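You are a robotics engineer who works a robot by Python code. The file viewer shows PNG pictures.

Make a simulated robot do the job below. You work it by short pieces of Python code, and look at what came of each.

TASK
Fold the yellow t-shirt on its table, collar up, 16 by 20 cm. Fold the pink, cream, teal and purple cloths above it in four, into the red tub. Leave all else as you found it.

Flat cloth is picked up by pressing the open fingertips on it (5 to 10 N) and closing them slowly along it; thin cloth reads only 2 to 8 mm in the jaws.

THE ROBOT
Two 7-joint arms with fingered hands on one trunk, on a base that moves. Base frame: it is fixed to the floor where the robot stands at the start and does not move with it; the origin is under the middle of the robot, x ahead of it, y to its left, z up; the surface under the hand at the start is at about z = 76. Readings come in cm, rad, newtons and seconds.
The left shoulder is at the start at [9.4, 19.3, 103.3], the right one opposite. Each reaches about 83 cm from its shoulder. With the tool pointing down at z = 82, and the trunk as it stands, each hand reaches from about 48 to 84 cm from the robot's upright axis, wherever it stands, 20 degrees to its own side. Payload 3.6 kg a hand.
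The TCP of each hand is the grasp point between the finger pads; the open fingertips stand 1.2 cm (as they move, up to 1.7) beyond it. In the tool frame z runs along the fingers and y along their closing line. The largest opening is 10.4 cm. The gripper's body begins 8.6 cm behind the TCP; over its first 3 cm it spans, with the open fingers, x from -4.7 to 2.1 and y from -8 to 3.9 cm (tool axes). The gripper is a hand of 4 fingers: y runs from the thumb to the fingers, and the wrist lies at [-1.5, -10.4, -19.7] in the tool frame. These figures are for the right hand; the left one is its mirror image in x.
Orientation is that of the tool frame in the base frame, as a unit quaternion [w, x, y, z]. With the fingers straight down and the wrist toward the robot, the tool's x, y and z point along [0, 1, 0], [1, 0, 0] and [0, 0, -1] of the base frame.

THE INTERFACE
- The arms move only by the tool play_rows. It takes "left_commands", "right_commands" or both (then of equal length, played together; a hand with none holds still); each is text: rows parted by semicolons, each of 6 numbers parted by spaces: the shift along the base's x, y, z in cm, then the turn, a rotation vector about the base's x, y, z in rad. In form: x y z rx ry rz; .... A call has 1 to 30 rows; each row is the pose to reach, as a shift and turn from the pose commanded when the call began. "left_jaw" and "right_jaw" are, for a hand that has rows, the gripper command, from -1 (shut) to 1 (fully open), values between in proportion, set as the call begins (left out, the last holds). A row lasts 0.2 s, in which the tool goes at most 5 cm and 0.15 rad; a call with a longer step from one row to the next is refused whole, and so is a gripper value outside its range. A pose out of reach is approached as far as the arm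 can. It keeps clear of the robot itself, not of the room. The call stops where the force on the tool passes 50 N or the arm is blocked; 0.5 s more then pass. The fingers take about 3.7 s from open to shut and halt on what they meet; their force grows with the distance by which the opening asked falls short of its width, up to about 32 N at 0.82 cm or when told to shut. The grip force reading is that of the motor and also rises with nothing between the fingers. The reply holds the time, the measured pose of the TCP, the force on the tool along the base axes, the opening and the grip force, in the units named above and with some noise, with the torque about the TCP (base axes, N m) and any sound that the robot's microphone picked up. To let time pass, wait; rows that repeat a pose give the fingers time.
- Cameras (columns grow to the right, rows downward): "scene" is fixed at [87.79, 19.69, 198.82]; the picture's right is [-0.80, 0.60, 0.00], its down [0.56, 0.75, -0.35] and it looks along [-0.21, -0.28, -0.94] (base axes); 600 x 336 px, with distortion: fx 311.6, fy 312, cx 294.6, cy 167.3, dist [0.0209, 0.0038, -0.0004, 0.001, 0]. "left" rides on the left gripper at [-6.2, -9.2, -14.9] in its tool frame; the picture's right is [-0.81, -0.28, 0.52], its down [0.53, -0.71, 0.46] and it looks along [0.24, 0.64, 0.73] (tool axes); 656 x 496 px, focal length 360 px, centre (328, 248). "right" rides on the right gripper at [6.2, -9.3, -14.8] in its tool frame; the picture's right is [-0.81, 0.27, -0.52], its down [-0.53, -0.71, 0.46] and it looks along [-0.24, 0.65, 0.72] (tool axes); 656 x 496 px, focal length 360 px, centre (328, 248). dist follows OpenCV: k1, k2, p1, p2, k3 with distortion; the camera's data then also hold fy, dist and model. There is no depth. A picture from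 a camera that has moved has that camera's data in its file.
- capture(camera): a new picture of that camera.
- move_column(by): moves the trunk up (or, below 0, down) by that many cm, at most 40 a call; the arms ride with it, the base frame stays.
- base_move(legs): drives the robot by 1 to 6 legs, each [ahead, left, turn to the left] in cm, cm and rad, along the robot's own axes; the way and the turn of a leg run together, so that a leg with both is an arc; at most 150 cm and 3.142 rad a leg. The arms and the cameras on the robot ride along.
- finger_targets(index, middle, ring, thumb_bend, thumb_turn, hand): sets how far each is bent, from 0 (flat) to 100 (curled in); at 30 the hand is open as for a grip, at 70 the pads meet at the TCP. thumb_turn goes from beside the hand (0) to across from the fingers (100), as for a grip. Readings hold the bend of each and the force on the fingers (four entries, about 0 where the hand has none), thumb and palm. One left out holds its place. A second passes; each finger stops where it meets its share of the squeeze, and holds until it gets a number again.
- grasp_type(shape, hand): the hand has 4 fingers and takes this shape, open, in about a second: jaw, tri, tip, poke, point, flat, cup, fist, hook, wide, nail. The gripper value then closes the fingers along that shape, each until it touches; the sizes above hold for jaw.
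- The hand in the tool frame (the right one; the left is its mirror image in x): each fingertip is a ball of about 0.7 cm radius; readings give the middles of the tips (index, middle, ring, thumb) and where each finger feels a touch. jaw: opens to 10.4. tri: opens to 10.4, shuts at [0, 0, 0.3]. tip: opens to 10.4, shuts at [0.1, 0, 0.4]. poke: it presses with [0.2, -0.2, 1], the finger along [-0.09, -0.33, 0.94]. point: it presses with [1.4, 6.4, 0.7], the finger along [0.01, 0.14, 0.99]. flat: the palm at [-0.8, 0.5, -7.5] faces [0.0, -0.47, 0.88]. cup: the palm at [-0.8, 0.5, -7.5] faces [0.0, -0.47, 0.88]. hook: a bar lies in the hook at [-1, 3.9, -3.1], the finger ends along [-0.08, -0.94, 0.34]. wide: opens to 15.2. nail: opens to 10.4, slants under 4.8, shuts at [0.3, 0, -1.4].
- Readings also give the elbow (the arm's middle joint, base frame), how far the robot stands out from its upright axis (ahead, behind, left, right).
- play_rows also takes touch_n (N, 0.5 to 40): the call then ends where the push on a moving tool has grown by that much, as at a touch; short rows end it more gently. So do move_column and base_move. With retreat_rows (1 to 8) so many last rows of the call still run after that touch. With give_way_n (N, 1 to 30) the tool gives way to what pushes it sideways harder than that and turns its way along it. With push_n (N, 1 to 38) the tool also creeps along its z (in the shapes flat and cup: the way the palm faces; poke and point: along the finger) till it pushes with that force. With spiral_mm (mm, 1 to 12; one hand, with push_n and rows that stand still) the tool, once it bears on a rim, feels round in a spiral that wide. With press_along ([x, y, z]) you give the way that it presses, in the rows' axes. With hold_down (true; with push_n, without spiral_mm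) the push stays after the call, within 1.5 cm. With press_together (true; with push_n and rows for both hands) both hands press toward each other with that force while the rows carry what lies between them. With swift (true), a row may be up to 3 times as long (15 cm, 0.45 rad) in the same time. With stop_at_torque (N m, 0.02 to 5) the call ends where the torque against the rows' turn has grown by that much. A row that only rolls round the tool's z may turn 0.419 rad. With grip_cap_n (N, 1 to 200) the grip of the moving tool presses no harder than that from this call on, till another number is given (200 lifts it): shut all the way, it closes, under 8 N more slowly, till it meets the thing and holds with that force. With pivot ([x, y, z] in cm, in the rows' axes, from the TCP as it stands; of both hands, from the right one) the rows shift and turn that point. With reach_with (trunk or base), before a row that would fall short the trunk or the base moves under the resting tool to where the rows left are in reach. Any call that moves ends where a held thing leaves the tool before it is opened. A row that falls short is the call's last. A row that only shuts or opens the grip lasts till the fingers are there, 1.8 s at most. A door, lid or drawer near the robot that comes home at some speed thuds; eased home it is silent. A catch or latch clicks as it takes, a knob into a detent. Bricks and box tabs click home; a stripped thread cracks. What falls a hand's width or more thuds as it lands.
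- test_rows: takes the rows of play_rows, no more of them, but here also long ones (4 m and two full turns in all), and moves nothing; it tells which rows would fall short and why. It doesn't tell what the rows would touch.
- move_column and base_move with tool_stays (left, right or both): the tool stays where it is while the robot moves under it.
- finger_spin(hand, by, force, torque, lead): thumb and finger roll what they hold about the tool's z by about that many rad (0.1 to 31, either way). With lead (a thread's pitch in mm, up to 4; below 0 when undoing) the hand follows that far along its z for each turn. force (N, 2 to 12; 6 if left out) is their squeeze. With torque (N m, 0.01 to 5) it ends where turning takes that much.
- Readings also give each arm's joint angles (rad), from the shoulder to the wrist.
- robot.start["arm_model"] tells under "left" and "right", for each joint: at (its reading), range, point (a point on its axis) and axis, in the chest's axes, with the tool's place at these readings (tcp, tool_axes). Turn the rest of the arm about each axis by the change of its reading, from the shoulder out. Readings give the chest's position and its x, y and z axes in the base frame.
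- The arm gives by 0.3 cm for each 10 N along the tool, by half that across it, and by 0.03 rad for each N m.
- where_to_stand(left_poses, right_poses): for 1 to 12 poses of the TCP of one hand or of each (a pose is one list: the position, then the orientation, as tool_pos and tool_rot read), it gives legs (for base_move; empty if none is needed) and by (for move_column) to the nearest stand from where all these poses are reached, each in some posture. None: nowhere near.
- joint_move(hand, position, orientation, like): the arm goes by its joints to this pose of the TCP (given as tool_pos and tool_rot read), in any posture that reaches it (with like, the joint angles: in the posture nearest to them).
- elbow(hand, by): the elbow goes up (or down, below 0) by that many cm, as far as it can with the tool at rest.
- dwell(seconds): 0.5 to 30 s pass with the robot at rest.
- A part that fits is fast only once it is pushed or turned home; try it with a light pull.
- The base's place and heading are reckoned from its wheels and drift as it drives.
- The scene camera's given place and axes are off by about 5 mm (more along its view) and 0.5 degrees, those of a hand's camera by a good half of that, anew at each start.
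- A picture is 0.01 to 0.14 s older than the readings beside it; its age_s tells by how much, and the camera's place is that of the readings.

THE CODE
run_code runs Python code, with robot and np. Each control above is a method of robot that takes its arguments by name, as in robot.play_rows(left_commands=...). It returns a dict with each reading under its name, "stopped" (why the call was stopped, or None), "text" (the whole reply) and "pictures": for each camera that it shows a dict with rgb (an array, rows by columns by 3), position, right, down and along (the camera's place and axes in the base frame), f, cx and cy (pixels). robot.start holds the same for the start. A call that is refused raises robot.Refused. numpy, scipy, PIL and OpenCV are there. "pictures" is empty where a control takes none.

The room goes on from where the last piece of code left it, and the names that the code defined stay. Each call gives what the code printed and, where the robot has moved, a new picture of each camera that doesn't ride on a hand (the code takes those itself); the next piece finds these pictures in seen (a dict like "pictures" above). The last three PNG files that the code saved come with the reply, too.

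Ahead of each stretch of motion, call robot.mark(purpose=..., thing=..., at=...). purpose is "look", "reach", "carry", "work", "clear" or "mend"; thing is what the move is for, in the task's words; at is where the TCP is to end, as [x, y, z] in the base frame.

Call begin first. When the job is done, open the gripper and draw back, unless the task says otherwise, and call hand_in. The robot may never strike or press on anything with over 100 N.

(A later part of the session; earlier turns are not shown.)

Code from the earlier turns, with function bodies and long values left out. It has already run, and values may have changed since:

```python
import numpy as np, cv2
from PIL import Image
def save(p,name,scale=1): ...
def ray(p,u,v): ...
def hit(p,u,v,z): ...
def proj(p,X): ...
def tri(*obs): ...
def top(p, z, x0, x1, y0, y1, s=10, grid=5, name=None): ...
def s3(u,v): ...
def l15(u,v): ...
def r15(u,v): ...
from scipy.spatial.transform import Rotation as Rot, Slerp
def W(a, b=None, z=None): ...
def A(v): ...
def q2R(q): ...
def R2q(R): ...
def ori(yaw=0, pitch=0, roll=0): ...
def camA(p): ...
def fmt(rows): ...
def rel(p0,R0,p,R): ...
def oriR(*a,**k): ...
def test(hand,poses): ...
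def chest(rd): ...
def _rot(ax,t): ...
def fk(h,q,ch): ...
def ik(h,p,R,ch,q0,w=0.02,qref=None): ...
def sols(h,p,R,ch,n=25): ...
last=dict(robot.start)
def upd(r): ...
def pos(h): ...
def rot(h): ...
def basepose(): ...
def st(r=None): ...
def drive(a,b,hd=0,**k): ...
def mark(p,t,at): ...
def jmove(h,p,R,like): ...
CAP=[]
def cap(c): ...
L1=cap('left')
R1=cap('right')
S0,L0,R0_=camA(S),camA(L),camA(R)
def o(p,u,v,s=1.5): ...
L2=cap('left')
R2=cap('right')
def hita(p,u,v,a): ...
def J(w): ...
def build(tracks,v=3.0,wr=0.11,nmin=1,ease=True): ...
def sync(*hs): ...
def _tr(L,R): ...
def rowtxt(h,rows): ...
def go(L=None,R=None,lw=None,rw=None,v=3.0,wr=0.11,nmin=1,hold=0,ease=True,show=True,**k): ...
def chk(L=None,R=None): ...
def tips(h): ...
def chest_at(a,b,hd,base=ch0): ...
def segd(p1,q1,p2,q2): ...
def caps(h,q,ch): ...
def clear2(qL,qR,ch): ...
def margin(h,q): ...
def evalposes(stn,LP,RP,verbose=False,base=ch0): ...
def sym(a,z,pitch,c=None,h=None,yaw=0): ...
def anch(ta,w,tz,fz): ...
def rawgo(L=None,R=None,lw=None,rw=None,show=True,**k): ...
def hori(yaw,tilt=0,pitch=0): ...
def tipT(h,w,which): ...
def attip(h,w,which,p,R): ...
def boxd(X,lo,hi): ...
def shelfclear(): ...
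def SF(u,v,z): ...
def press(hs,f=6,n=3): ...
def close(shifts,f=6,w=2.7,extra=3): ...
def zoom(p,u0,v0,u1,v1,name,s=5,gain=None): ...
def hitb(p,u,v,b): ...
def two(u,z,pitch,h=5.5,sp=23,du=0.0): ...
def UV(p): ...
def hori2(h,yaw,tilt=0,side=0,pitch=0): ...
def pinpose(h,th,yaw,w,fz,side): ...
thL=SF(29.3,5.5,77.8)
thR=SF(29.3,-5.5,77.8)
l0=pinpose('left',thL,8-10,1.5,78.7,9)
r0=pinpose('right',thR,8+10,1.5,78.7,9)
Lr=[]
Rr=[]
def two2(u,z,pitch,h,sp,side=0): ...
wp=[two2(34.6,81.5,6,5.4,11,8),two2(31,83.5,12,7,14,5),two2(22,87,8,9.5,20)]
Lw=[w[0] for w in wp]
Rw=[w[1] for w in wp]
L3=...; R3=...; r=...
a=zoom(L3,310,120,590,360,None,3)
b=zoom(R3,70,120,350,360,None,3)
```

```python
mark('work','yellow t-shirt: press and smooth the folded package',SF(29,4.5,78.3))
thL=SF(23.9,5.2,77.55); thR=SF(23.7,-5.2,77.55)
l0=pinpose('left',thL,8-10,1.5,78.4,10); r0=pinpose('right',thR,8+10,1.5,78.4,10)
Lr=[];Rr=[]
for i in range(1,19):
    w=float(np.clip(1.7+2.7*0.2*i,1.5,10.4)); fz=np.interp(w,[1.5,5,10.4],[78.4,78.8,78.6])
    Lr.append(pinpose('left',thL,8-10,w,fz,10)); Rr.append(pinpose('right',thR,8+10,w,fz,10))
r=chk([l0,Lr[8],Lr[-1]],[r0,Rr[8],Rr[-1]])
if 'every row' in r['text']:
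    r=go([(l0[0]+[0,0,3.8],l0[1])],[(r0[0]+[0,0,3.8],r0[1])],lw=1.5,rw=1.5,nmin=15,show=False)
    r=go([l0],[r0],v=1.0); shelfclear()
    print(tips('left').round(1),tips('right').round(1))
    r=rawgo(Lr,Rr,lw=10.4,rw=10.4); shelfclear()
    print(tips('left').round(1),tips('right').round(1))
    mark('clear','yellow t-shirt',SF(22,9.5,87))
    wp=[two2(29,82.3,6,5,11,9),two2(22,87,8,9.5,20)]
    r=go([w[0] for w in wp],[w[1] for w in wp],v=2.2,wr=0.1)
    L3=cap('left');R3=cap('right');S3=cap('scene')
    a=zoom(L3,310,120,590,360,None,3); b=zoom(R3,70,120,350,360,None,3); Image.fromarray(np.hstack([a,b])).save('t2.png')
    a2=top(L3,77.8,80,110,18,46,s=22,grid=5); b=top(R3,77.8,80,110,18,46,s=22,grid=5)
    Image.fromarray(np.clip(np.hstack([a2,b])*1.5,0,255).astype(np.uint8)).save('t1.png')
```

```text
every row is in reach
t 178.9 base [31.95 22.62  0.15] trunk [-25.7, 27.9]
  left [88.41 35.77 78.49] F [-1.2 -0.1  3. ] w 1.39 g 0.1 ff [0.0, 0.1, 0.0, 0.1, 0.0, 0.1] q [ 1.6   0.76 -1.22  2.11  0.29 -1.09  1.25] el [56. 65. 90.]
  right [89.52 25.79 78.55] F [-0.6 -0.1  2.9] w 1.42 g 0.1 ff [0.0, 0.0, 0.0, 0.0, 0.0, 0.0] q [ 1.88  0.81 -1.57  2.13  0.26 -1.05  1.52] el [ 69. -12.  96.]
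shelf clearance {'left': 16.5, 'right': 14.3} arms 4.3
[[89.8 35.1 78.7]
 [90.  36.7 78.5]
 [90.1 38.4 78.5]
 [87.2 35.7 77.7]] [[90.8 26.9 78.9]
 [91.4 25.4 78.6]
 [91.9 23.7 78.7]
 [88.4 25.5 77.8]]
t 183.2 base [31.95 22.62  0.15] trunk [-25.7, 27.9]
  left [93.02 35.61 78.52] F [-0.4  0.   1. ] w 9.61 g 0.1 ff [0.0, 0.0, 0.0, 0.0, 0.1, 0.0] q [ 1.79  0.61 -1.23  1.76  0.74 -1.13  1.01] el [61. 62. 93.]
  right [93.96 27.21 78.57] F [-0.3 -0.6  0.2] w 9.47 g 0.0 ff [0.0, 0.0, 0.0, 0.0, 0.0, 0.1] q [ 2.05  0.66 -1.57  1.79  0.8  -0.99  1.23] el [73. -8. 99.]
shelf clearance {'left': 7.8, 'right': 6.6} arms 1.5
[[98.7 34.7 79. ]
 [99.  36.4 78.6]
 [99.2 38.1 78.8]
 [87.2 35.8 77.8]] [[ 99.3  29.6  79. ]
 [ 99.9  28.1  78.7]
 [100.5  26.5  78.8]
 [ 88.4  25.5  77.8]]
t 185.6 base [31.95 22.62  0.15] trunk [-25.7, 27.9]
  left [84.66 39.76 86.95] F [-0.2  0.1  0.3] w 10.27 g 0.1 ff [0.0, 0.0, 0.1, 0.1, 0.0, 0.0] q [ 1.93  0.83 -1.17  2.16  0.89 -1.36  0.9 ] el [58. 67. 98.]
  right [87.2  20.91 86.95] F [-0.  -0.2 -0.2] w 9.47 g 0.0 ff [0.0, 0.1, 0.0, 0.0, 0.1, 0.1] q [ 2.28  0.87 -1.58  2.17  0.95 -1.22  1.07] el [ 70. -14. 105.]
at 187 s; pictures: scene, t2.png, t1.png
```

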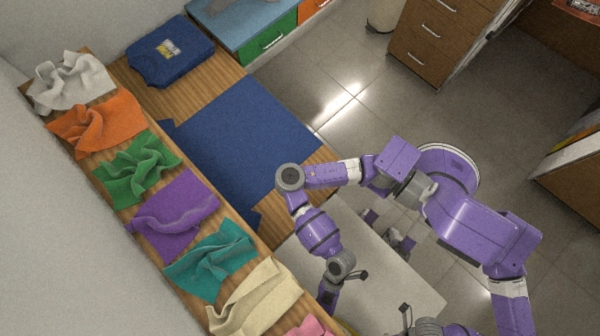

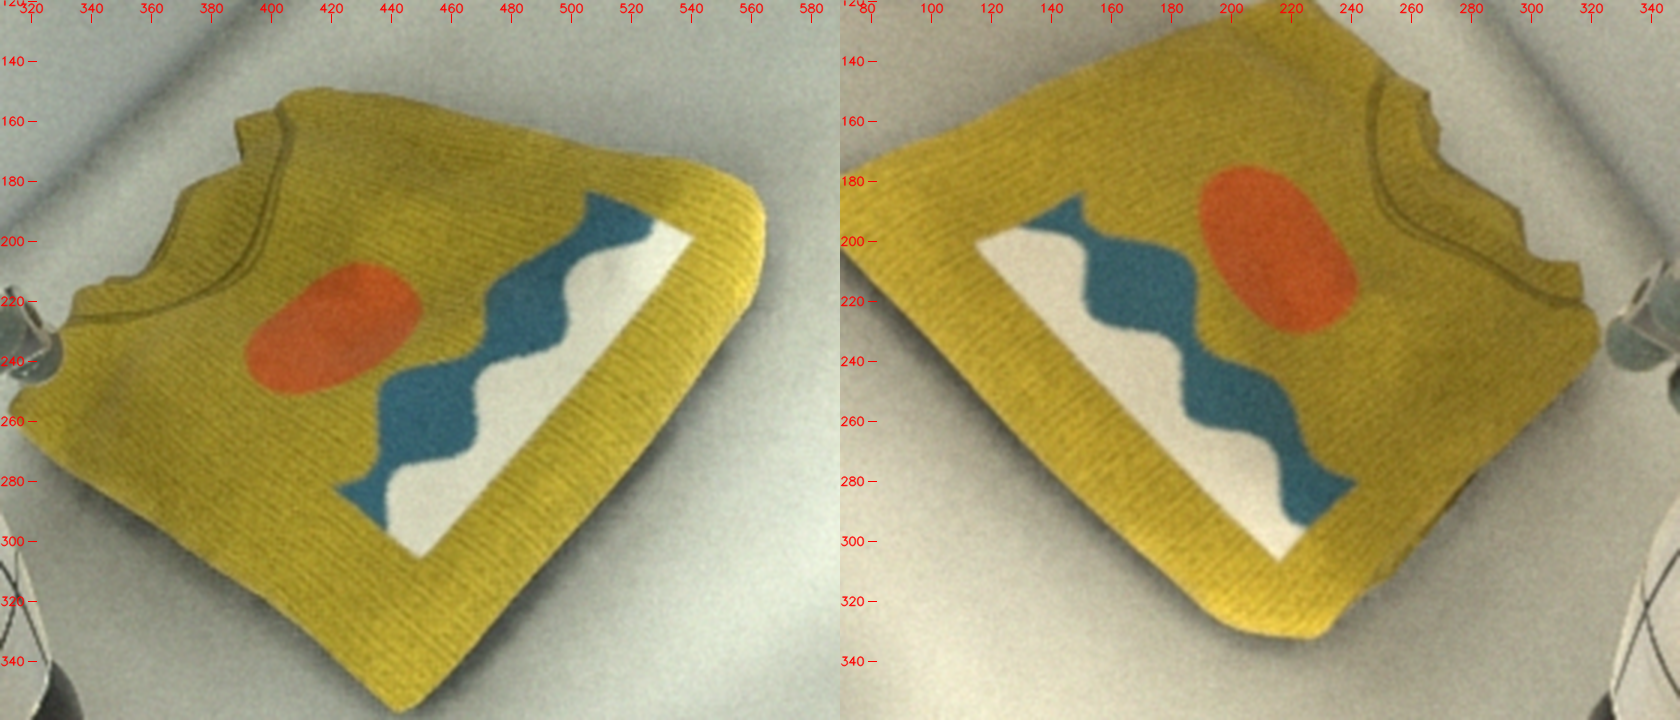

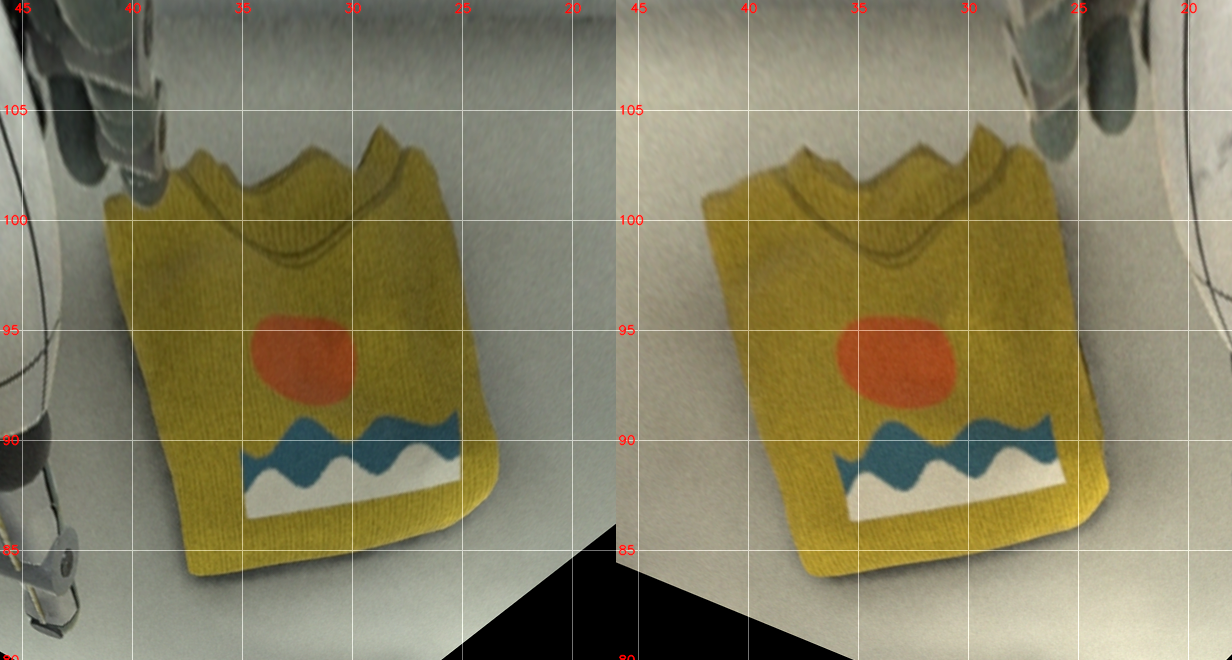

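```python
def z3(p,x,y,u0,v0,s,off=0): return (p,u0+(x-off+.5)/s-.5,v0+(y+.5)/s-.5)
SO=np.array([64.1,27.3]); pts={}
for n,l,r_ in [('print BL',(420,558),(975,243)),('print BR',(694,238),(1280,562)),('print TL',(333,488),(1083,192)),('print TR',(587,191),(1357,483)),('sun',(334,328),(1278,249)),('tip L',(76,292),(1429,91)),('tip R',(235,122),(1578,262)),('neck seam L',(62,328),(1381,70)),('neck seam R',(277,108),(1590,303))]:
    X,e=tri(z3(L3,*l,310,120,3),z3(R3,*r_,70,120,3,840)); pts[n]=X; print(n,X,e)
def ymask(p):
    im=cv2.GaussianBlur(p['rgb'],(3,3),0).astype(float); return (im[...,2]<0.55*im[...,0])|((im[...,2]>1.25*im[...,0]))
for p in (L3,R3):
    for z in (77.3,78,78.7):
        q=dict(p); q['rgb']=np.dstack([ymask(p).astype(np.uint8)*255]*3)
        m=top(q,z,80,110,18,46,s=20,grid=0)[...,0]>128
        n,lab,stt,_=cv2.connectedComponentsWithStats(m.astype(np.uint8)); m=(lab==1+np.argmax(stt[1:,4]))
        rc=cv2.minAreaRect(np.argwhere(m).astype(np.float32)); print(z,np.round(np.array(rc[1])/20,1),round(rc[2],1))
```

```text
print BL [85.8 34.8 78.7] [0.01, 0.01]
print BR [87.7 25.4 78.5] [0.01, 0.01]
print TL [88.4 35.1 79.3] [0.01, 0.01]
print TR [89.9 26.  79.4] [0.02, 0.02]
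sun [92.  32.3 79.5] [0.02, 0.02]
tip L [102.2  36.9  78.6] [0.07, 0.07]
tip R [102.7  29.1  78.9] [0.09, 0.09]
neck seam L [100.9  38.   78.7] [0.06, 0.06]
neck seam R [102.5  27.8  78.5] [0.15, 0.15]
77.3 [19.6 15.8] 14.0
78 [19.  15.4] 11.8
78.7 [18.4 14.9] 11.8
77.3 [20.  16.1] 11.7
78 [19.4 15.7] 11.7
78.7 [18.8 15.2] 11.8
at 187 s; pictures: none, as the robot has not moved
```

```python
def sweep(ps,zs,x0,x1,y0,y1,s=10,win=15):
    sc=[]
    for z in zs:
        ims=[]
        for p in ps:
            g=top(p,z,x0,x1,y0,y1,s=s,grid=0).astype(np.float32); g=np.log(g+8)
            g=cv2.GaussianBlur(g,(0,0),0.7)-cv2.GaussianBlur(g,(0,0),5); ims.append(g)
        tot=0;c=0
        bl=lambda x:cv2.GaussianBlur(x,(0,0),win/2.5)
        for i in range(len(ims)):
            for j in range(i):
                a,b=ims[i],ims[j]; tot=tot+bl((a*b).sum(-1))/np.sqrt(bl((a*a).sum(-1))*bl((b*b).sum(-1))+1e-9); c+=1
        sc.append(tot/c)
    sc=np.array(sc); return np.array(zs)[sc.argmax(0)],sc.max(0)
zs=np.arange(75.5,82.5,0.1)
Z,C=sweep([L3,R3],zs,82,107,21,44,s=20,win=30)
for a_ in np.arange(104,83,-1):
    r_=int((107-a_)*20); print(a_,' '.join(('%.1f'%Z[r_,int((44-b_)*20)] if C[r_,int((44-b_)*20)]>0.35 else '  . ') for b_ in np.arange(41,22,-1.5)))
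```

```text
104   .    .    .    .    .    .  78.2   .  78.8   .    .    .    . 
103   .    .    .  78.5 77.9 78.6 78.3 78.8 78.8 78.4 78.1   .    . 
102   .    .    .  78.5 77.9 78.8 78.5 78.7 78.8 78.5 78.1   .    . 
101   .    .    .    .    .  78.9 78.8   .  78.9   .  78.1   .    . 
100   .    .  79.3 79.2   .  78.9   .    .    .    .  78.2   .    . 
99 79.0   .    .  79.2 78.9   .    .    .  79.5   .    .    .    . 
98 79.0   .    .  79.1 78.9 78.6   .  79.8 79.7   .    .    .    . 
97 78.8   .    .    .  78.9 78.7 79.6 79.8   .    .  78.6 78.3   . 
96   .    .    .    .    .    .  79.6 79.6   .    .    .  78.3   . 
95   .    .    .    .    .    .    .    .    .    .    .  78.3   . 
94   .    .    .    .    .  79.3 79.2 79.2   .    .    .  78.3   . 
93   .    .    .    .  79.9   .    .  79.2 79.3   .    .  78.2 78.2
92   .    .    .    .  79.9   .    .  79.0   .    .    .  78.1 78.1
91   .    .    .  79.8 79.9 79.9 79.4 79.0 79.1 79.3 79.4 78.1 78.2
90   .    .    .    .  79.9 79.9 79.7 79.4 79.2 79.4 79.4   .  78.3
89   .    .    .    .  79.3 79.8 79.7 79.5 79.3 79.4 79.3   .  78.5
88   .    .    .    .  79.2 75.5 75.6 79.2 79.2 79.4 79.0 78.7 78.4
87   .    .  78.6   .  78.9 79.1 79.1 79.2 79.2 78.3 75.9 77.1 77.6
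86   .    .  78.5 75.5 78.8 78.7 79.1 75.5 75.8 76.2 76.1 76.8 77.2
85   .    .  78.1 75.5 75.5 75.5 75.5 75.6 76.1 76.4 76.7 77.1   . 
84   .    .  77.9 77.7 75.9 76.0 76.7 77.0 76.9 77.3 77.6   .    .
at 187 s; pictures: none, as the robot has not moved
```

```python
mark('work','yellow t-shirt: pat it flat',[91,31,72])
r=upd(robot.grasp_type(shape='flat',hand='left')); print(last['left_fingertips'])
RF=hori(12,26)
def palm(p): return (np.array(p,float)-A(RF.apply([0.8,0.5,-7.5])),RF)
Lw=[palm([88.2,31.6,84])]; Rw=[([80,4,90],hori(15,5))]
r=chk(Lw+[palm([88.2,31.6,77.8])],Rw*2)
if 'every row' in r['text']:
    r=go(Lw,Rw,v=2.2,wr=0.1); shelfclear(); print(tips('left').round(1))
    R3=cap('right'); save(R3,'right.png',1.5); L3=cap('left'); save(L3,'left.png',1.5)
```

```text
[[-1.16, 9.05, -1.8], [0.94, 10.21, -1.58], [3.23, 9.49, -2.12], [-4.69, 5.19, -4.36]]
every row is in reach
t 190.9 base [31.95 22.62  0.15] trunk [-25.7, 27.9]
  left [91.19 31.42 76.99] F [ 0.2 -0.4  0.4] w 0.0 g 0.1 ff [0.0, 0.0, 0.1, 0.0, 0.1, 0.0] q [ 1.7   0.4  -1.43  1.91  0.02 -1.57  1.47] el [63. 56. 89.]
  right [79.99  4.   90.  ] F [ 0.2 -0.1 -0.2] w 9.47 g 0.1 ff [0.1, 0.1, 0.0, 0.0, 0.0, 0.1] q [ 2.37  1.5  -1.48  2.47  1.2  -1.24  0.92] el [ 54. -25. 104.]
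shelf clearance {'left': 17.1, 'right': 9.3} arms 15.0
[[98.7 31.9 83. ]
 [99.5 34.2 83.4]
 [98.  36.2 83.3]
 [95.  28.1 83.7]]
at 192 s; pictures: scene, right.png, left.png
```

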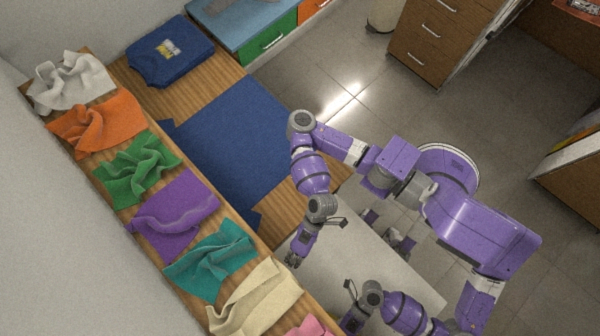

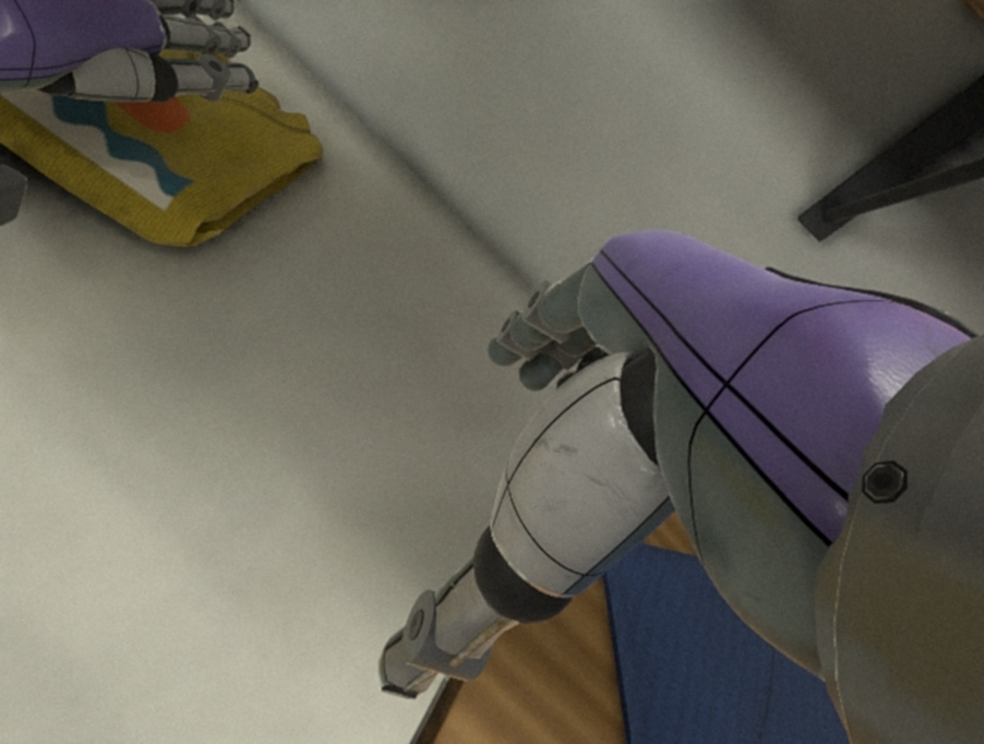

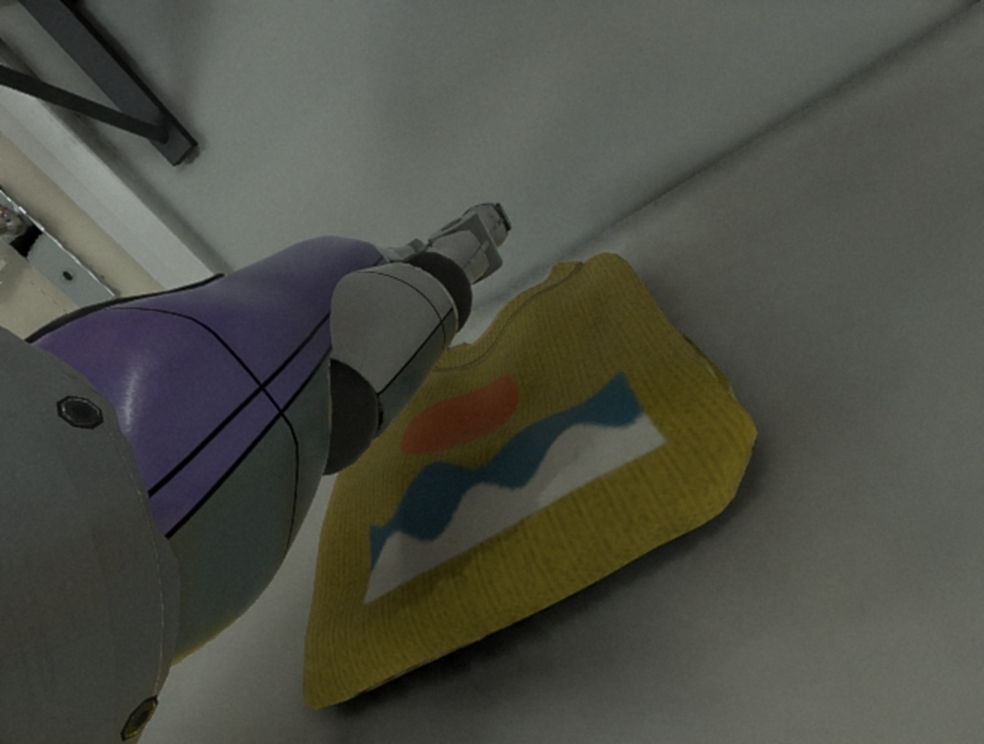

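```python
RF=hori(12,29)
r=go(L=[palm([88.4,31.6,81])],v=1.5,show=False)
r=go(L=[palm([88.4,31.6,78.0])],v=0.6,touch_n=6); print(tips('left').round(1))
X=A(fk('left',np.array(last['left_joint angles']),chest(last))[2]); print(X.round(1))
R3=cap('right'); zoom(R3,0,0,260,200,'t2.png',4)
sync('left')
mark('clear','yellow t-shirt',[82,38,86])
r=go(L=[(pos('left')+[0,0,4],RF),([83,39,86],hori(-5,12))],v=2.2,wr=0.1)
L3=cap('left');R3=cap('right')
a2=top(L3,77.8,80,110,18,46,s=22,grid=5); b=top(R3,77.8,80,110,18,46,s=22,grid=5)
Image.fromarray(np.clip(np.hstack([a2,b])*1.5,0,255).astype(np.uint8)).save('t1.png')
save(L3,'left.png',1.5)
```

```text
t 197.0 base [31.95 22.62  0.15] trunk [-25.7, 27.9]
  left [91.76 31.48 71.29] F [-0.1 -0.3  3.6] w 0.0 g 0.1 ff [0.0, 0.1, 0.0, 0.0, 0.0, 0.1] q [ 1.61  0.38 -1.51  1.79 -0.16 -1.46  1.57] el [62. 56. 86.]
  right [80.    3.99 89.97] F [-0.2 -0.1 -0.1] w 9.47 g 0.2 ff [0.0, 0.0, 0.1, 0.0, 0.0, 0.1] q [ 2.36  1.5  -1.49  2.46  1.19 -1.24  0.92] el [ 54. -25. 104.]
[[98.9 31.8 77.9]
 [99.7 34.2 78.2]
 [98.2 36.3 78.1]
 [95.2 28.1 78.2]]
[[ 39.6  36.3 103. ]
 [ 38.6  43.  103. ]
 [ 45.2  47.5  98.1]
 [ 62.   55.5  86.3]
 [ 67.1  47.6  84.3]
 [ 73.1  29.   83.4]
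 [ 78.   30.1  81.2]]
t 200.2 base [31.95 22.62  0.15] trunk [-25.7, 27.9]
  left [82.92 38.98 85.89] F [-0.2  0.   0.1] w 0.0 g 0.1 ff [0.0, 0.0, 0.0, 0.1, 0.1, 0.0] q [ 1.88  0.84 -1.2   2.28  0.72 -1.43  1.11] el [57. 67. 97.]
  right [80.01  3.99 89.96] F [-0.  -0.3 -0.3] w 9.47 g 0.0 ff [0.0, 0.0, 0.0, 0.0, 0.0, 0.1] q [ 2.37  1.5  -1.48  2.46  1.19 -1.24  0.92] el [ 54. -25. 104.]
at 201 s; pictures: scene, t2.png, t1.png, left.png
```

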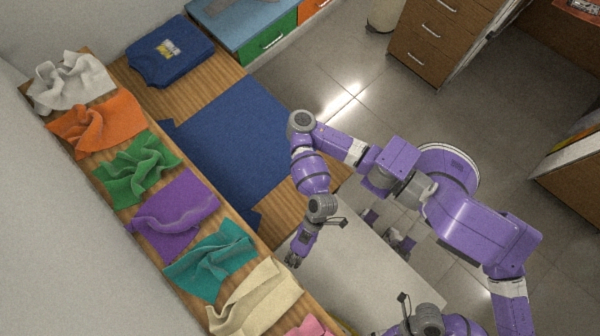

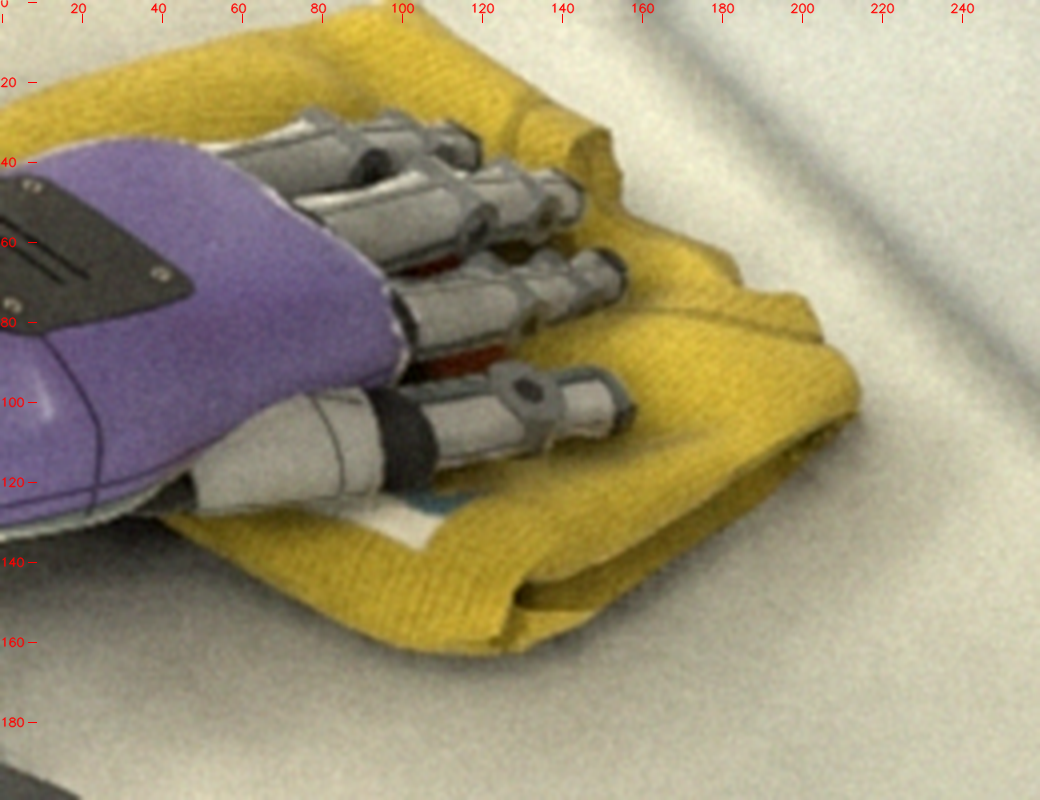

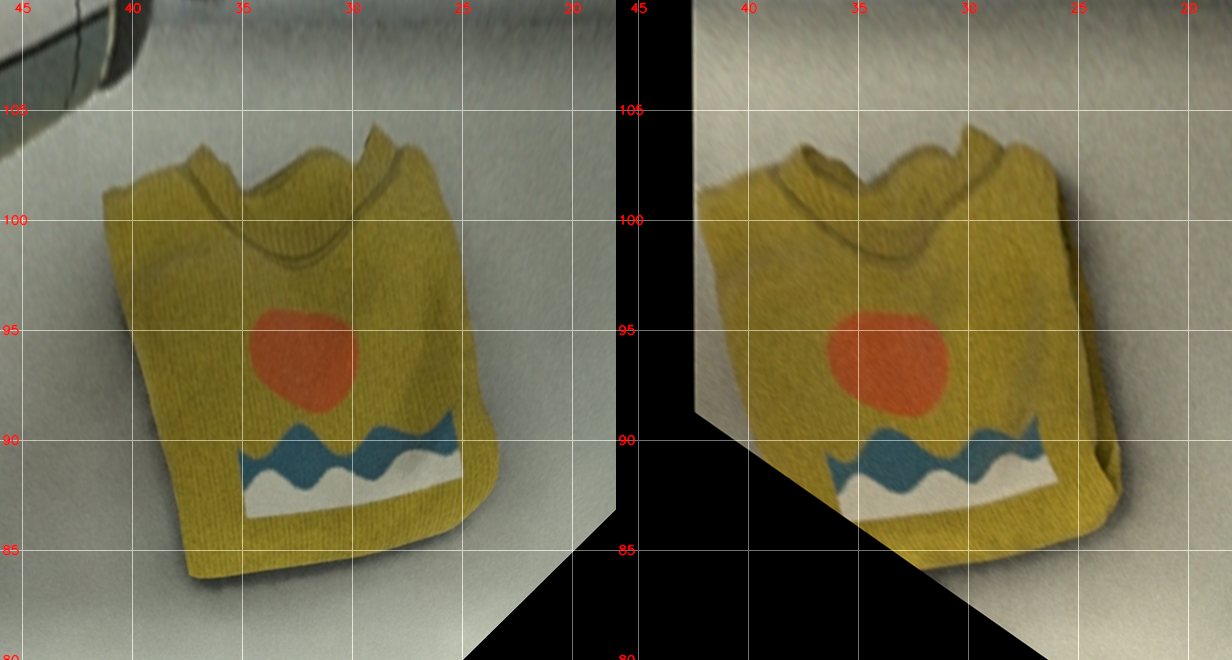

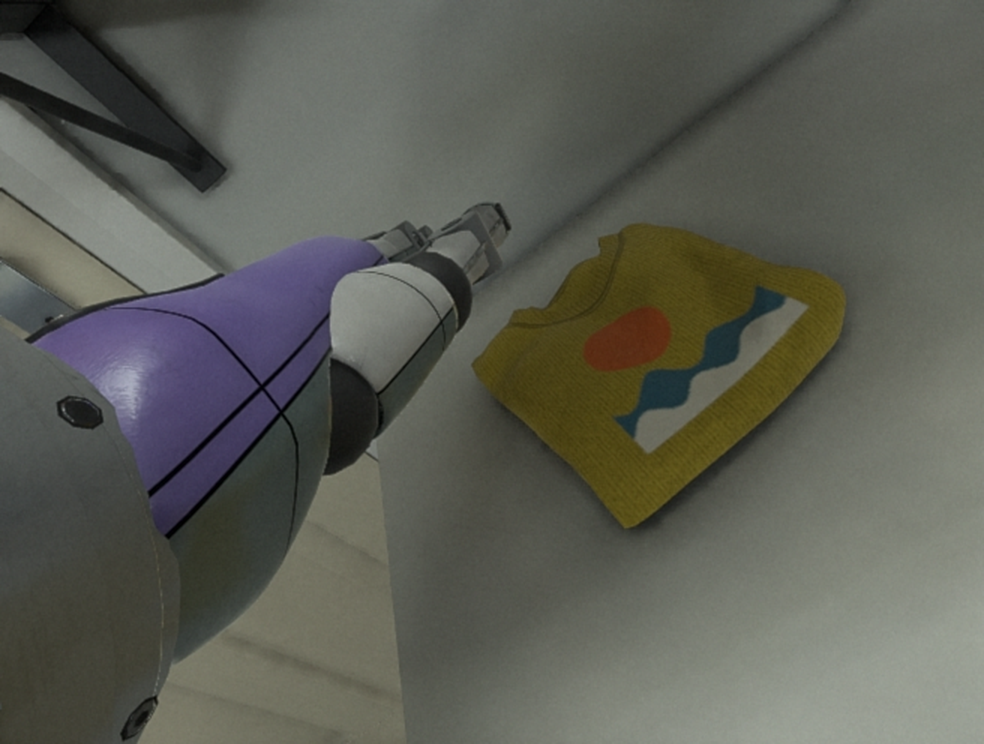

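```python
mark('reach','pink cloth',[78,32,127])
r=upd(robot.grasp_type(shape='jaw',hand='left'))
r=drive(23,21,0); st(r)
r=upd(robot.move_column(by=15)); st(r); print(last['chest position'],last['chest axes'],last['robot x, y, heading'],last['stands out']); sync()
Lw=[([74,33,114],hori(-15,10)),([78,32,127],hori(-15,15))]
Rw=[([73,4,114],hori(12,8)),([78,11,127],hori(15,15))]
r=chk(Lw,Rw)
if 'every row' in r['text']:
    r=go(Lw,Rw,lw=3,rw=3,v=3,wr=0.1)
    L4=cap('left');R4=cap('right');S4=cap('scene')
    save(L4,'left.png',1.5);save(R4,'right.png',1.5)
```

```text
t 203.7 base [22.67 20.88  0.  ] trunk [-25.7, 27.9]
  left [75.83 29.63 85.89] F [-0.2 -0.1  0.2] w 10.13 g 0.0 ff [0.0, 0.0, 0.1, 0.0, 0.0, 0.1] q [ 1.88  0.84 -1.2   2.29  0.72 -1.43  1.12] el [55. 62. 97.]
  right [67.77 -4.54 89.97] F [-0.2 -0.4  0.2] w 9.47 g 0.1 ff [0.1, 0.0, 0.0, 0.0, 0.1, 0.0] q [ 2.37  1.5  -1.48  2.46  1.19 -1.24  0.92] el [ 38. -29. 104.]
t 206.2 base [22.63 20.87  0.  ] trunk [-40.7, 12.9]
  left [ 75.84  29.63 100.78] F [-0.4 -0.3  0.4] w 10.13 g 0.1 ff [0.1, 0.1, 0.1, 0.1, 0.1, 0.0] q [ 1.39  0.63 -0.76  2.19  0.61 -1.6   0.79] el [ 52.  57. 103.]
  right [ 67.77  -4.56 104.87] F [ 0.2 -0.1  0.2] w 9.47 g 0.1 ff [0.0, 0.1, 0.0, 0.0, 0.0, 0.0] q [ 1.5   1.37 -0.72  2.38  1.16 -1.36  0.85] el [ 38. -29. 115.]
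[25.59, 24.14, 118.32] [[0.8794, 0.1047, -0.4644], [-0.1182, 0.993, 0.0], [0.4612, 0.0549, 0.8856]] [19.97, 23.43, 0.12] [60.0, 26.0, 44.0, 57.0]
every row is in reach
t 209.3 base [22.63 20.87  0.  ] trunk [-40.7, 12.9]
  left [ 78.02  31.96 127.08] F [-0.2  0.2  0.6] w 3.17 g 0.1 ff [0.0, 0.0, 0.0, 0.0, 0.0, 0.0] q [ 2.16  0.59 -0.79  1.76  1.11 -1.76  0.68] el [ 57.  56. 122.]
  right [ 78.01  11.06 127.14] F [-0.2  0.  -0.1] w 3.01 g 0.0 ff [0.0, 0.0, 0.0, 0.0, 0.1, 0.1] q [ 2.17  0.55 -0.79  1.75  1.1  -1.76  0.7 ] el [ 57. -13. 122.]
at 209 s; pictures: scene, left.png, right.png
```

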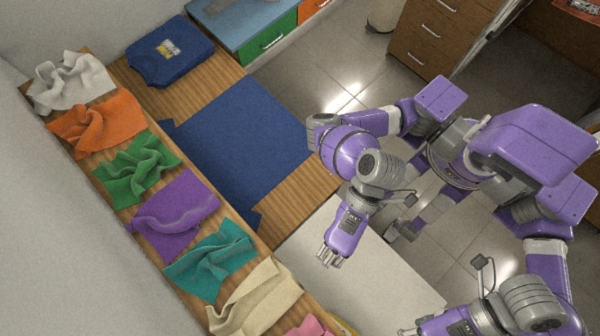

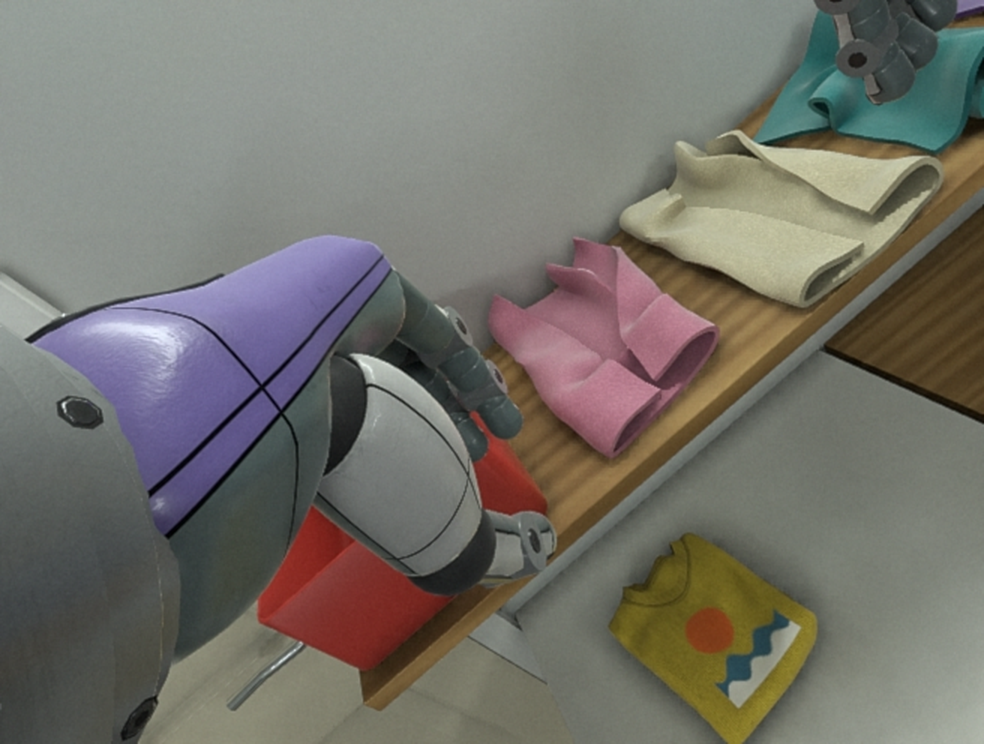

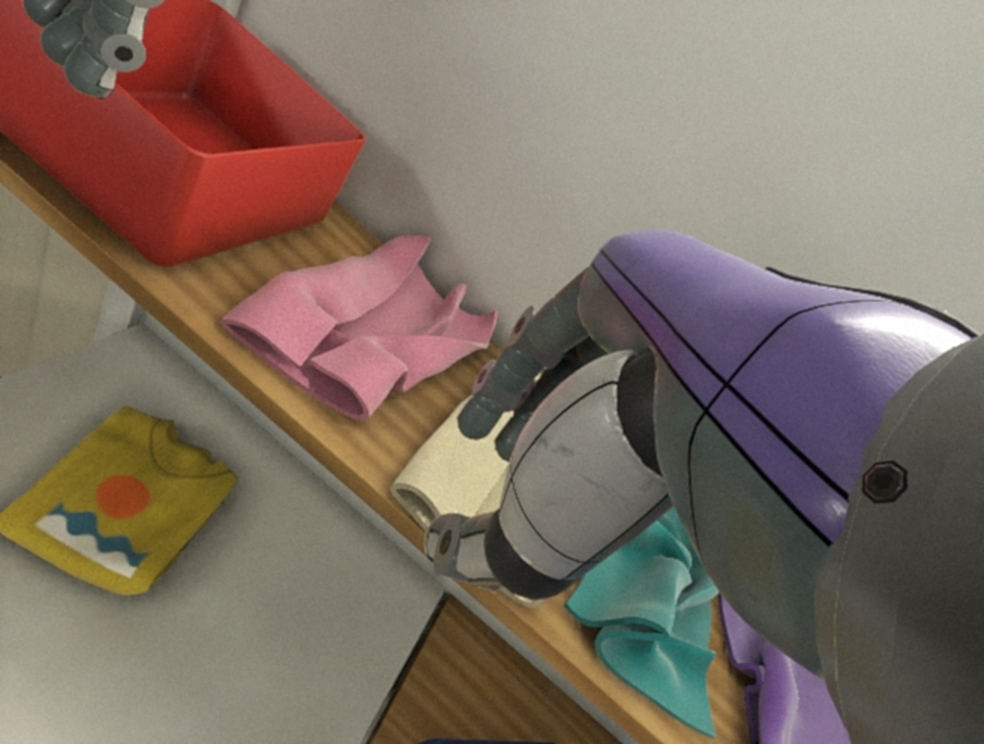

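```python
def view(p,tgt,span=30,W_=800,H_=640,gain=None,ticks=True,up=(0,0,1)):
    o_=np.array(p['position'],float); d=np.array(tgt,float)-o_; D=np.linalg.norm(d); d/=D
    rt=np.cross(d,up); rt/=np.linalg.norm(rt); dn=np.cross(d,rt); f=W_*D/span
    U,V=np.meshgrid(np.arange(W_),np.arange(H_))
    X=o_+d+((U-W_/2)/f)[...,None]*rt+((V-H_/2)/f)[...,None]*dn
    uv=proj(p,X).astype(np.float32)
    im=cv2.remap(p['rgb'],uv[...,0],uv[...,1],cv2.INTER_CUBIC).astype(float)
    if gain is None: gain=min(2.5,240/max(1,np.percentile(im,99.7)))
    im=np.ascontiguousarray(np.clip(im*gain,0,255).astype(np.uint8))
    return dict(rgb=im,position=o_,right=rt,down=dn,along=d,f=f,cx=W_/2,cy=H_/2)
def pair(ps,tgt,name,span=30,marks=(),**k):
    vs=[view(p,tgt,span,**k) for p in ps]; ims=[]
    for v in vs:
        im=v['rgb'].copy()
        for m in marks:
            u,w=proj(v,m); cv2.circle(im,(int(u),int(w)),4,(0,0,255),1,cv2.LINE_AA)
        ims.append(im)
    Image.fromarray(np.hstack(ims)).save(name); return vs
def T2(vs,l,r_):
    Wd=vs[0]['rgb'].shape[1]; return tri((vs[0],*l),(vs[1],r_[0]-Wd,r_[1]))
V=pair([L4,R4],[99,22,112],'t1.png',span=24)
_=pair([CAP[7][2],CAP[8][2]],[97,22,112],'t2.png',span=24,H_=400)
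_=pair([L0,R1],[99,22,112],'t3.png',span=24)
```

```text
at 209 s; pictures: t1.png, t2.png, t3.png
```

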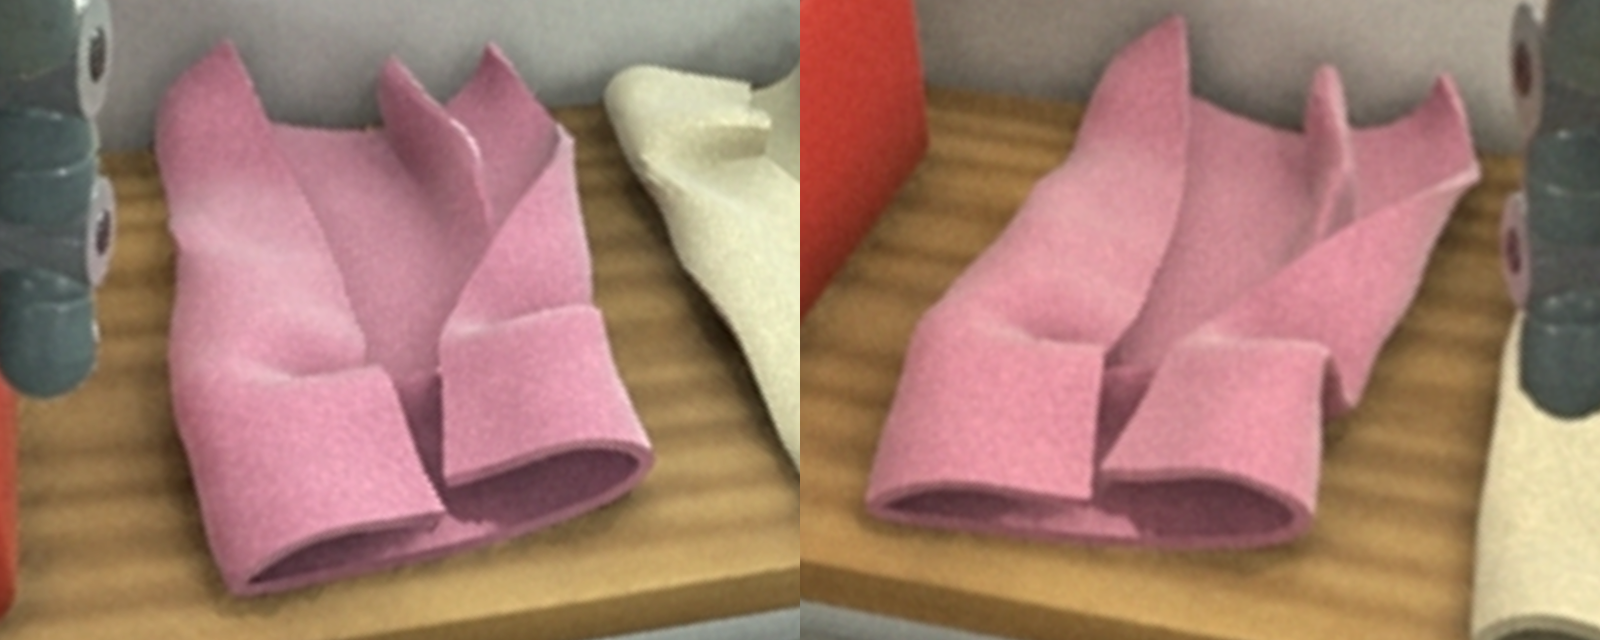

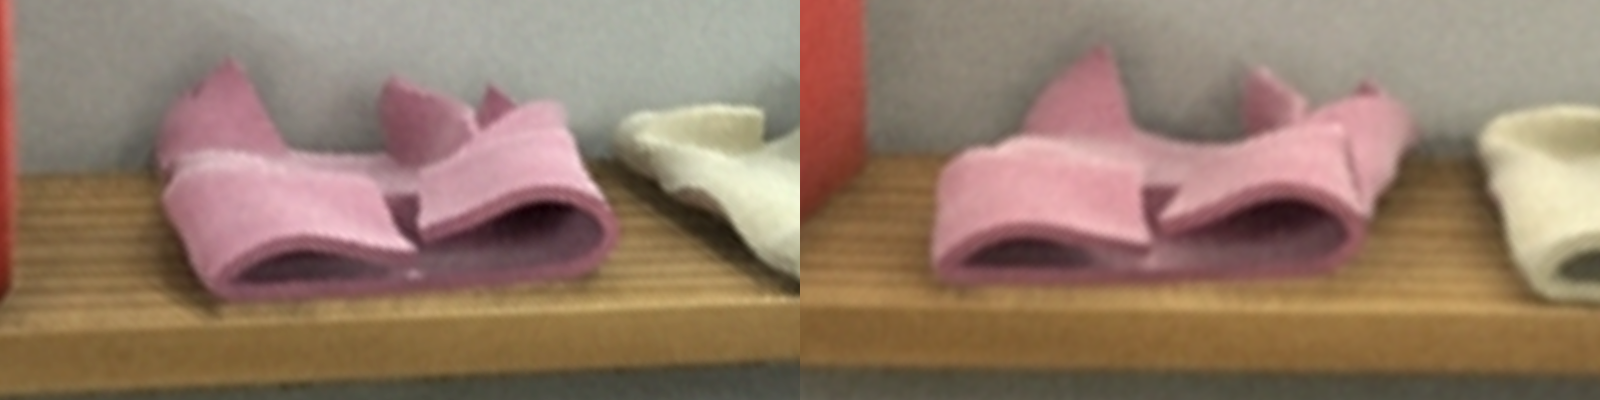

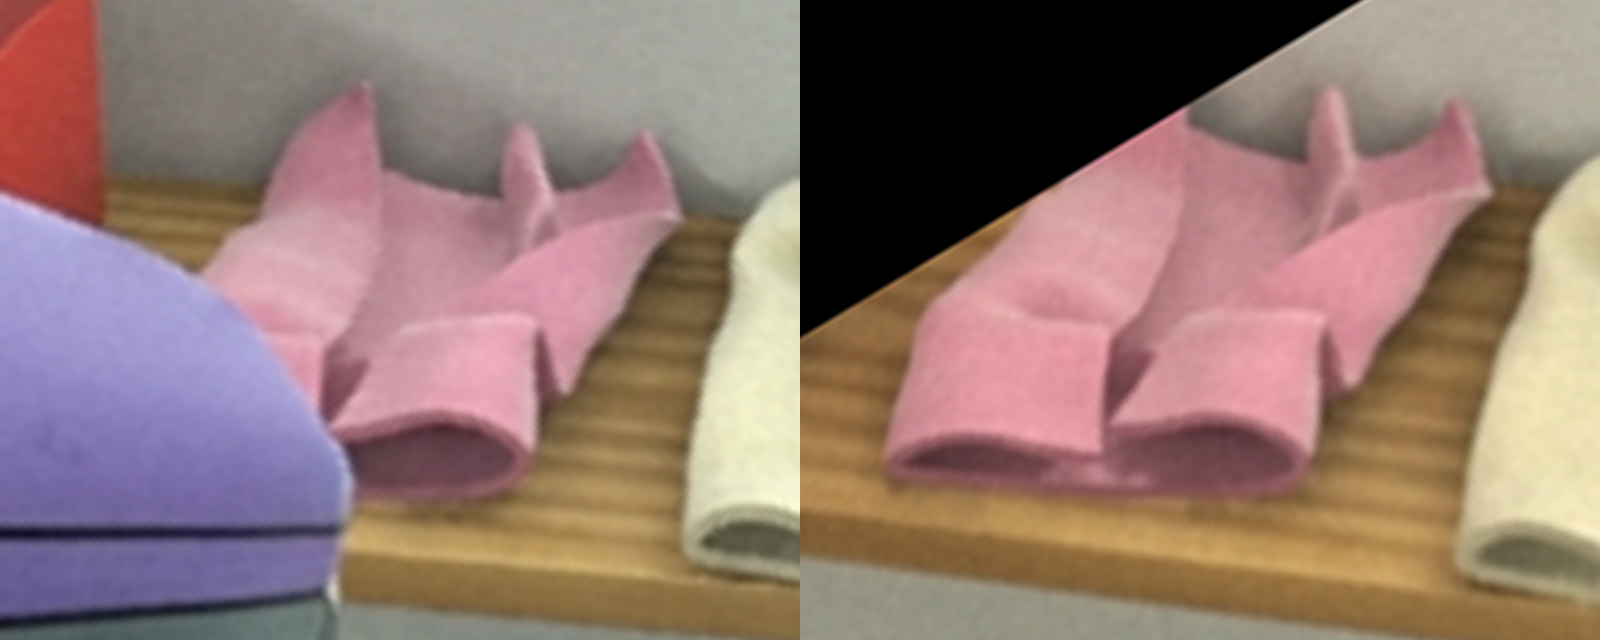

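```python
for n,l,r_ in [('near L corner',(443,513),(1091,493)),('near R corner',(445,480),(1102,470)),('L pleat',(384,368),(1104,345)),('R pleat in',(441,347),(1180,345)),('R pleat out',(598,308),(1327,343)),('far L',(228,42),(1181,16)),('far R',(491,44),(1446,74)),('mid fin',(391,56),(1327,66)),('R side kink',(562,126),(1478,177)),('L roll end',(234,590),(868,507)),('R roll end',(653,457),(1312,520))]:
    print(n,*T2(V,l,r_))
# near edge on the plane a=const
for nm,pts_ in [('L top edge',[(1091,495),(1040,492),(980,487),(930,490),(890,500)]),('R top edge',[(1102,473),(1160,472),(1220,475),(1270,492),(1305,512)]),('bottom',[(900,522),(1000,533),(1100,542),(1200,543),(1280,540)])]:
    print(nm,[hita(V[1],u-800,v,91.2).round(1) for u,v in pts_])
print('tub',hit(*o(R4,203,155),120).round(1),hit(*o(R4,363,137),120).round(1),hit(*o(R4,168,265),110.6).round(1),hit(*o(R4,322,222),110.6).round(1),hit(*o(L4,260,610),120).round(1),hit(*o(L4,366,668),110.6).round(1))
```

```text
near L corner [ 90.2  22.7 112.8] [0.12, 0.12]
near R corner [ 90.7  22.6 113.3] [0.02, 0.02]
L pleat [ 94.   23.5 114.4] [0.1, 0.1]
R pleat in [ 95.2  21.7 113.9] [0.07, 0.07]
R pleat out [ 94.4  17.6 115.3] [0.12, 0.12]
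far L [111.1  25.6 115.8] [0.12, 0.12]
far R [111.1  16.2 114.6] [0.07, 0.07]
mid fin [109.7  20.1 115.2] [0.03, 0.03]
R side kink [107.3  14.6 113.2] [0.02, 0.02]
L roll end [ 88.7  28.1 112.6] [0.02, 0.02]
R roll end [ 90.5  17.1 113.1] [0.08, 0.08]
L top edge [array([ 91.2,  23.1, 111.8]), array([ 91.2,  24.5, 111.6]), array([ 91.2,  26.2, 111.4]), array([ 91.2,  27.7, 111. ]), array([ 91.2,  28.9, 110.3])]
R top edge [array([ 91.2,  22.7, 112.7]), array([ 91.2,  21.2, 113. ]), array([ 91.2,  19.6, 113.3]), array([ 91.2,  18.3, 113. ]), array([ 91.2,  17.4, 112.5])]
bottom [array([ 91.2,  28.7, 109.5]), array([ 91.2,  25.8, 109.8]), array([ 91.2,  22.9, 110.1]), array([ 91.2,  20.1, 110.7]), array([ 91.2,  18. , 111.3])]
tub [ 90.7  34.5 120. ] [108.7  34.9 120. ] [ 91.2  34.8 110.6] [108.6  34.6 110.6] [ 91.3  51.  120. ] [ 90.7  51.  110.6]
at 209 s; pictures: none, as the robot has not moved
```

```python
feat=[(98.2,29.1),(98.2,19.0),(79.9,29.0),(79.9,19.1),(82.5,29),(82.5,19.1),(86.6,25.2),(82.1,9.1),(82.1,39),(59,39),(59,9.1),(80.7,5.4),(88.6,0.7),(80.7,42.6),(88.6,47.5),(94.8,11.8),(94.8,36.2)]
pics=[('left',L0,0),('right',R0_,0),('left',L1,1),('right',R1,1),('left',L2,1),('right',R2,1)]
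def tv(p,z,c,r,s=16): 
    g=top(p,z,c[0]-r,c[0]+r,c[1]-r,c[1]+r,s=s,grid=0).astype(np.float32); return g/ (g.mean()+1e-3)
obs=[]
for fi,c in enumerate(feat):
    T_=cv2.GaussianBlur(tv(L1,76.3,c,2.0),(0,0),1.5); T_=T_-T_.mean((0,1))
    row=[]
    for pi,(h,p,g) in enumerate(pics):
        I=cv2.GaussianBlur(tv(p,76.3,c,4.0),(0,0),1.5)
        m=cv2.matchTemplate(I,T_,cv2.TM_CCOEFF_NORMED); _,mx,_,(x,y)=cv2.minMaxLoc(m)
        X=np.array([c[0]-(y-32)/16,c[1]-(x-32)/16,76.3]); uv=proj(p,X)
        ok=mx>0.93 and 8<uv[0]<648 and 8<uv[1]<488 and 0<x<64 and 0<y<64
        if ok: obs.append((pi,fi,uv)); 
        row.append('%5.2f(%4.1f,%4.1f)'%(mx,X[0]-c[0],X[1]-c[1]) if ok else '        -       ')
    print(c,' '.join(row))
```

```text
(98.2, 29.1)         -         0.96( 0.4, 0.8)  1.00( 0.0, 0.0)  0.99( 0.4, 0.7)  0.99(-0.4, 0.0)  0.99(-0.3, 0.1)
(98.2, 19.0)  0.99(-0.2, 0.1)  0.99( 0.4, 0.9)  1.00( 0.0, 0.0)  1.00( 0.3, 0.6)  0.99(-0.4, 0.1)  0.99(-0.4, 0.2)
(79.9, 29.0)  1.00(-0.2, 0.1)         -         1.00( 0.0, 0.0)  1.00( 0.2, 0.8)  0.99(-0.1, 0.0)  0.99(-0.1, 0.3)
(79.9, 19.1)  1.00(-0.2, 0.1)         -         1.00( 0.0, 0.0)  1.00( 0.1, 0.7)  0.99(-0.1, 0.1)  0.99(-0.1, 0.4)
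(82.5, 29)  0.99(-0.2, 0.1)         -         1.00( 0.0, 0.0)  1.00( 0.2, 0.8)  0.99(-0.1, 0.1)  0.99(-0.1, 0.3)
(82.5, 19.1)  1.00(-0.2, 0.2)         -         1.00( 0.0, 0.0)  0.99( 0.2, 0.7)  0.99(-0.1, 0.1)  0.99(-0.1, 0.4)
(86.6, 25.2)         -                -         1.00( 0.0, 0.0)         -                -                -       
(82.1, 9.1)  0.99(-0.2, 0.1)  0.98( 0.1, 0.9)  1.00( 0.0, 0.0)  0.99( 0.1, 0.6)         -                -       
(82.1, 39)         -                -         1.00( 0.0, 0.0)  0.99( 0.2, 0.8)         -                -       
(59, 39)         -                -         1.00( 0.0, 0.0)         -                -                -       
(59, 9.1)         -                -                -                -                -                -       
(80.7, 5.4)  0.99(-0.2, 0.1)  0.95( 0.2, 0.6)  1.00( 0.0, 0.0)  0.98( 0.2, 0.4)         -                -       
(88.6, 0.7)  0.99(-0.2, 0.2)  0.98( 0.1, 0.9)  1.00( 0.0, 0.0)  0.99( 0.2, 0.6)         -                -       
(80.7, 42.6)         -                -         1.00( 0.0, 0.0)  0.98( 0.2, 0.8)         -                -       
(88.6, 47.5)         -                -         1.00( 0.0, 0.0)  0.99( 0.3, 0.9)         -                -       
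(94.8, 11.8)  1.00(-0.2, 0.2)  1.00( 0.4, 1.1)  1.00( 0.0, 0.0)  1.00( 0.3, 0.7)         -         0.99(-0.3, 0.4)
(94.8, 36.2)         -                -         1.00( 0.0, 0.0)  0.99( 0.2, 0.9)  0.99(-0.4,-0.1)  0.97( 0.6,-1.9)
at 209 s; pictures: none, as the robot has not moved
```

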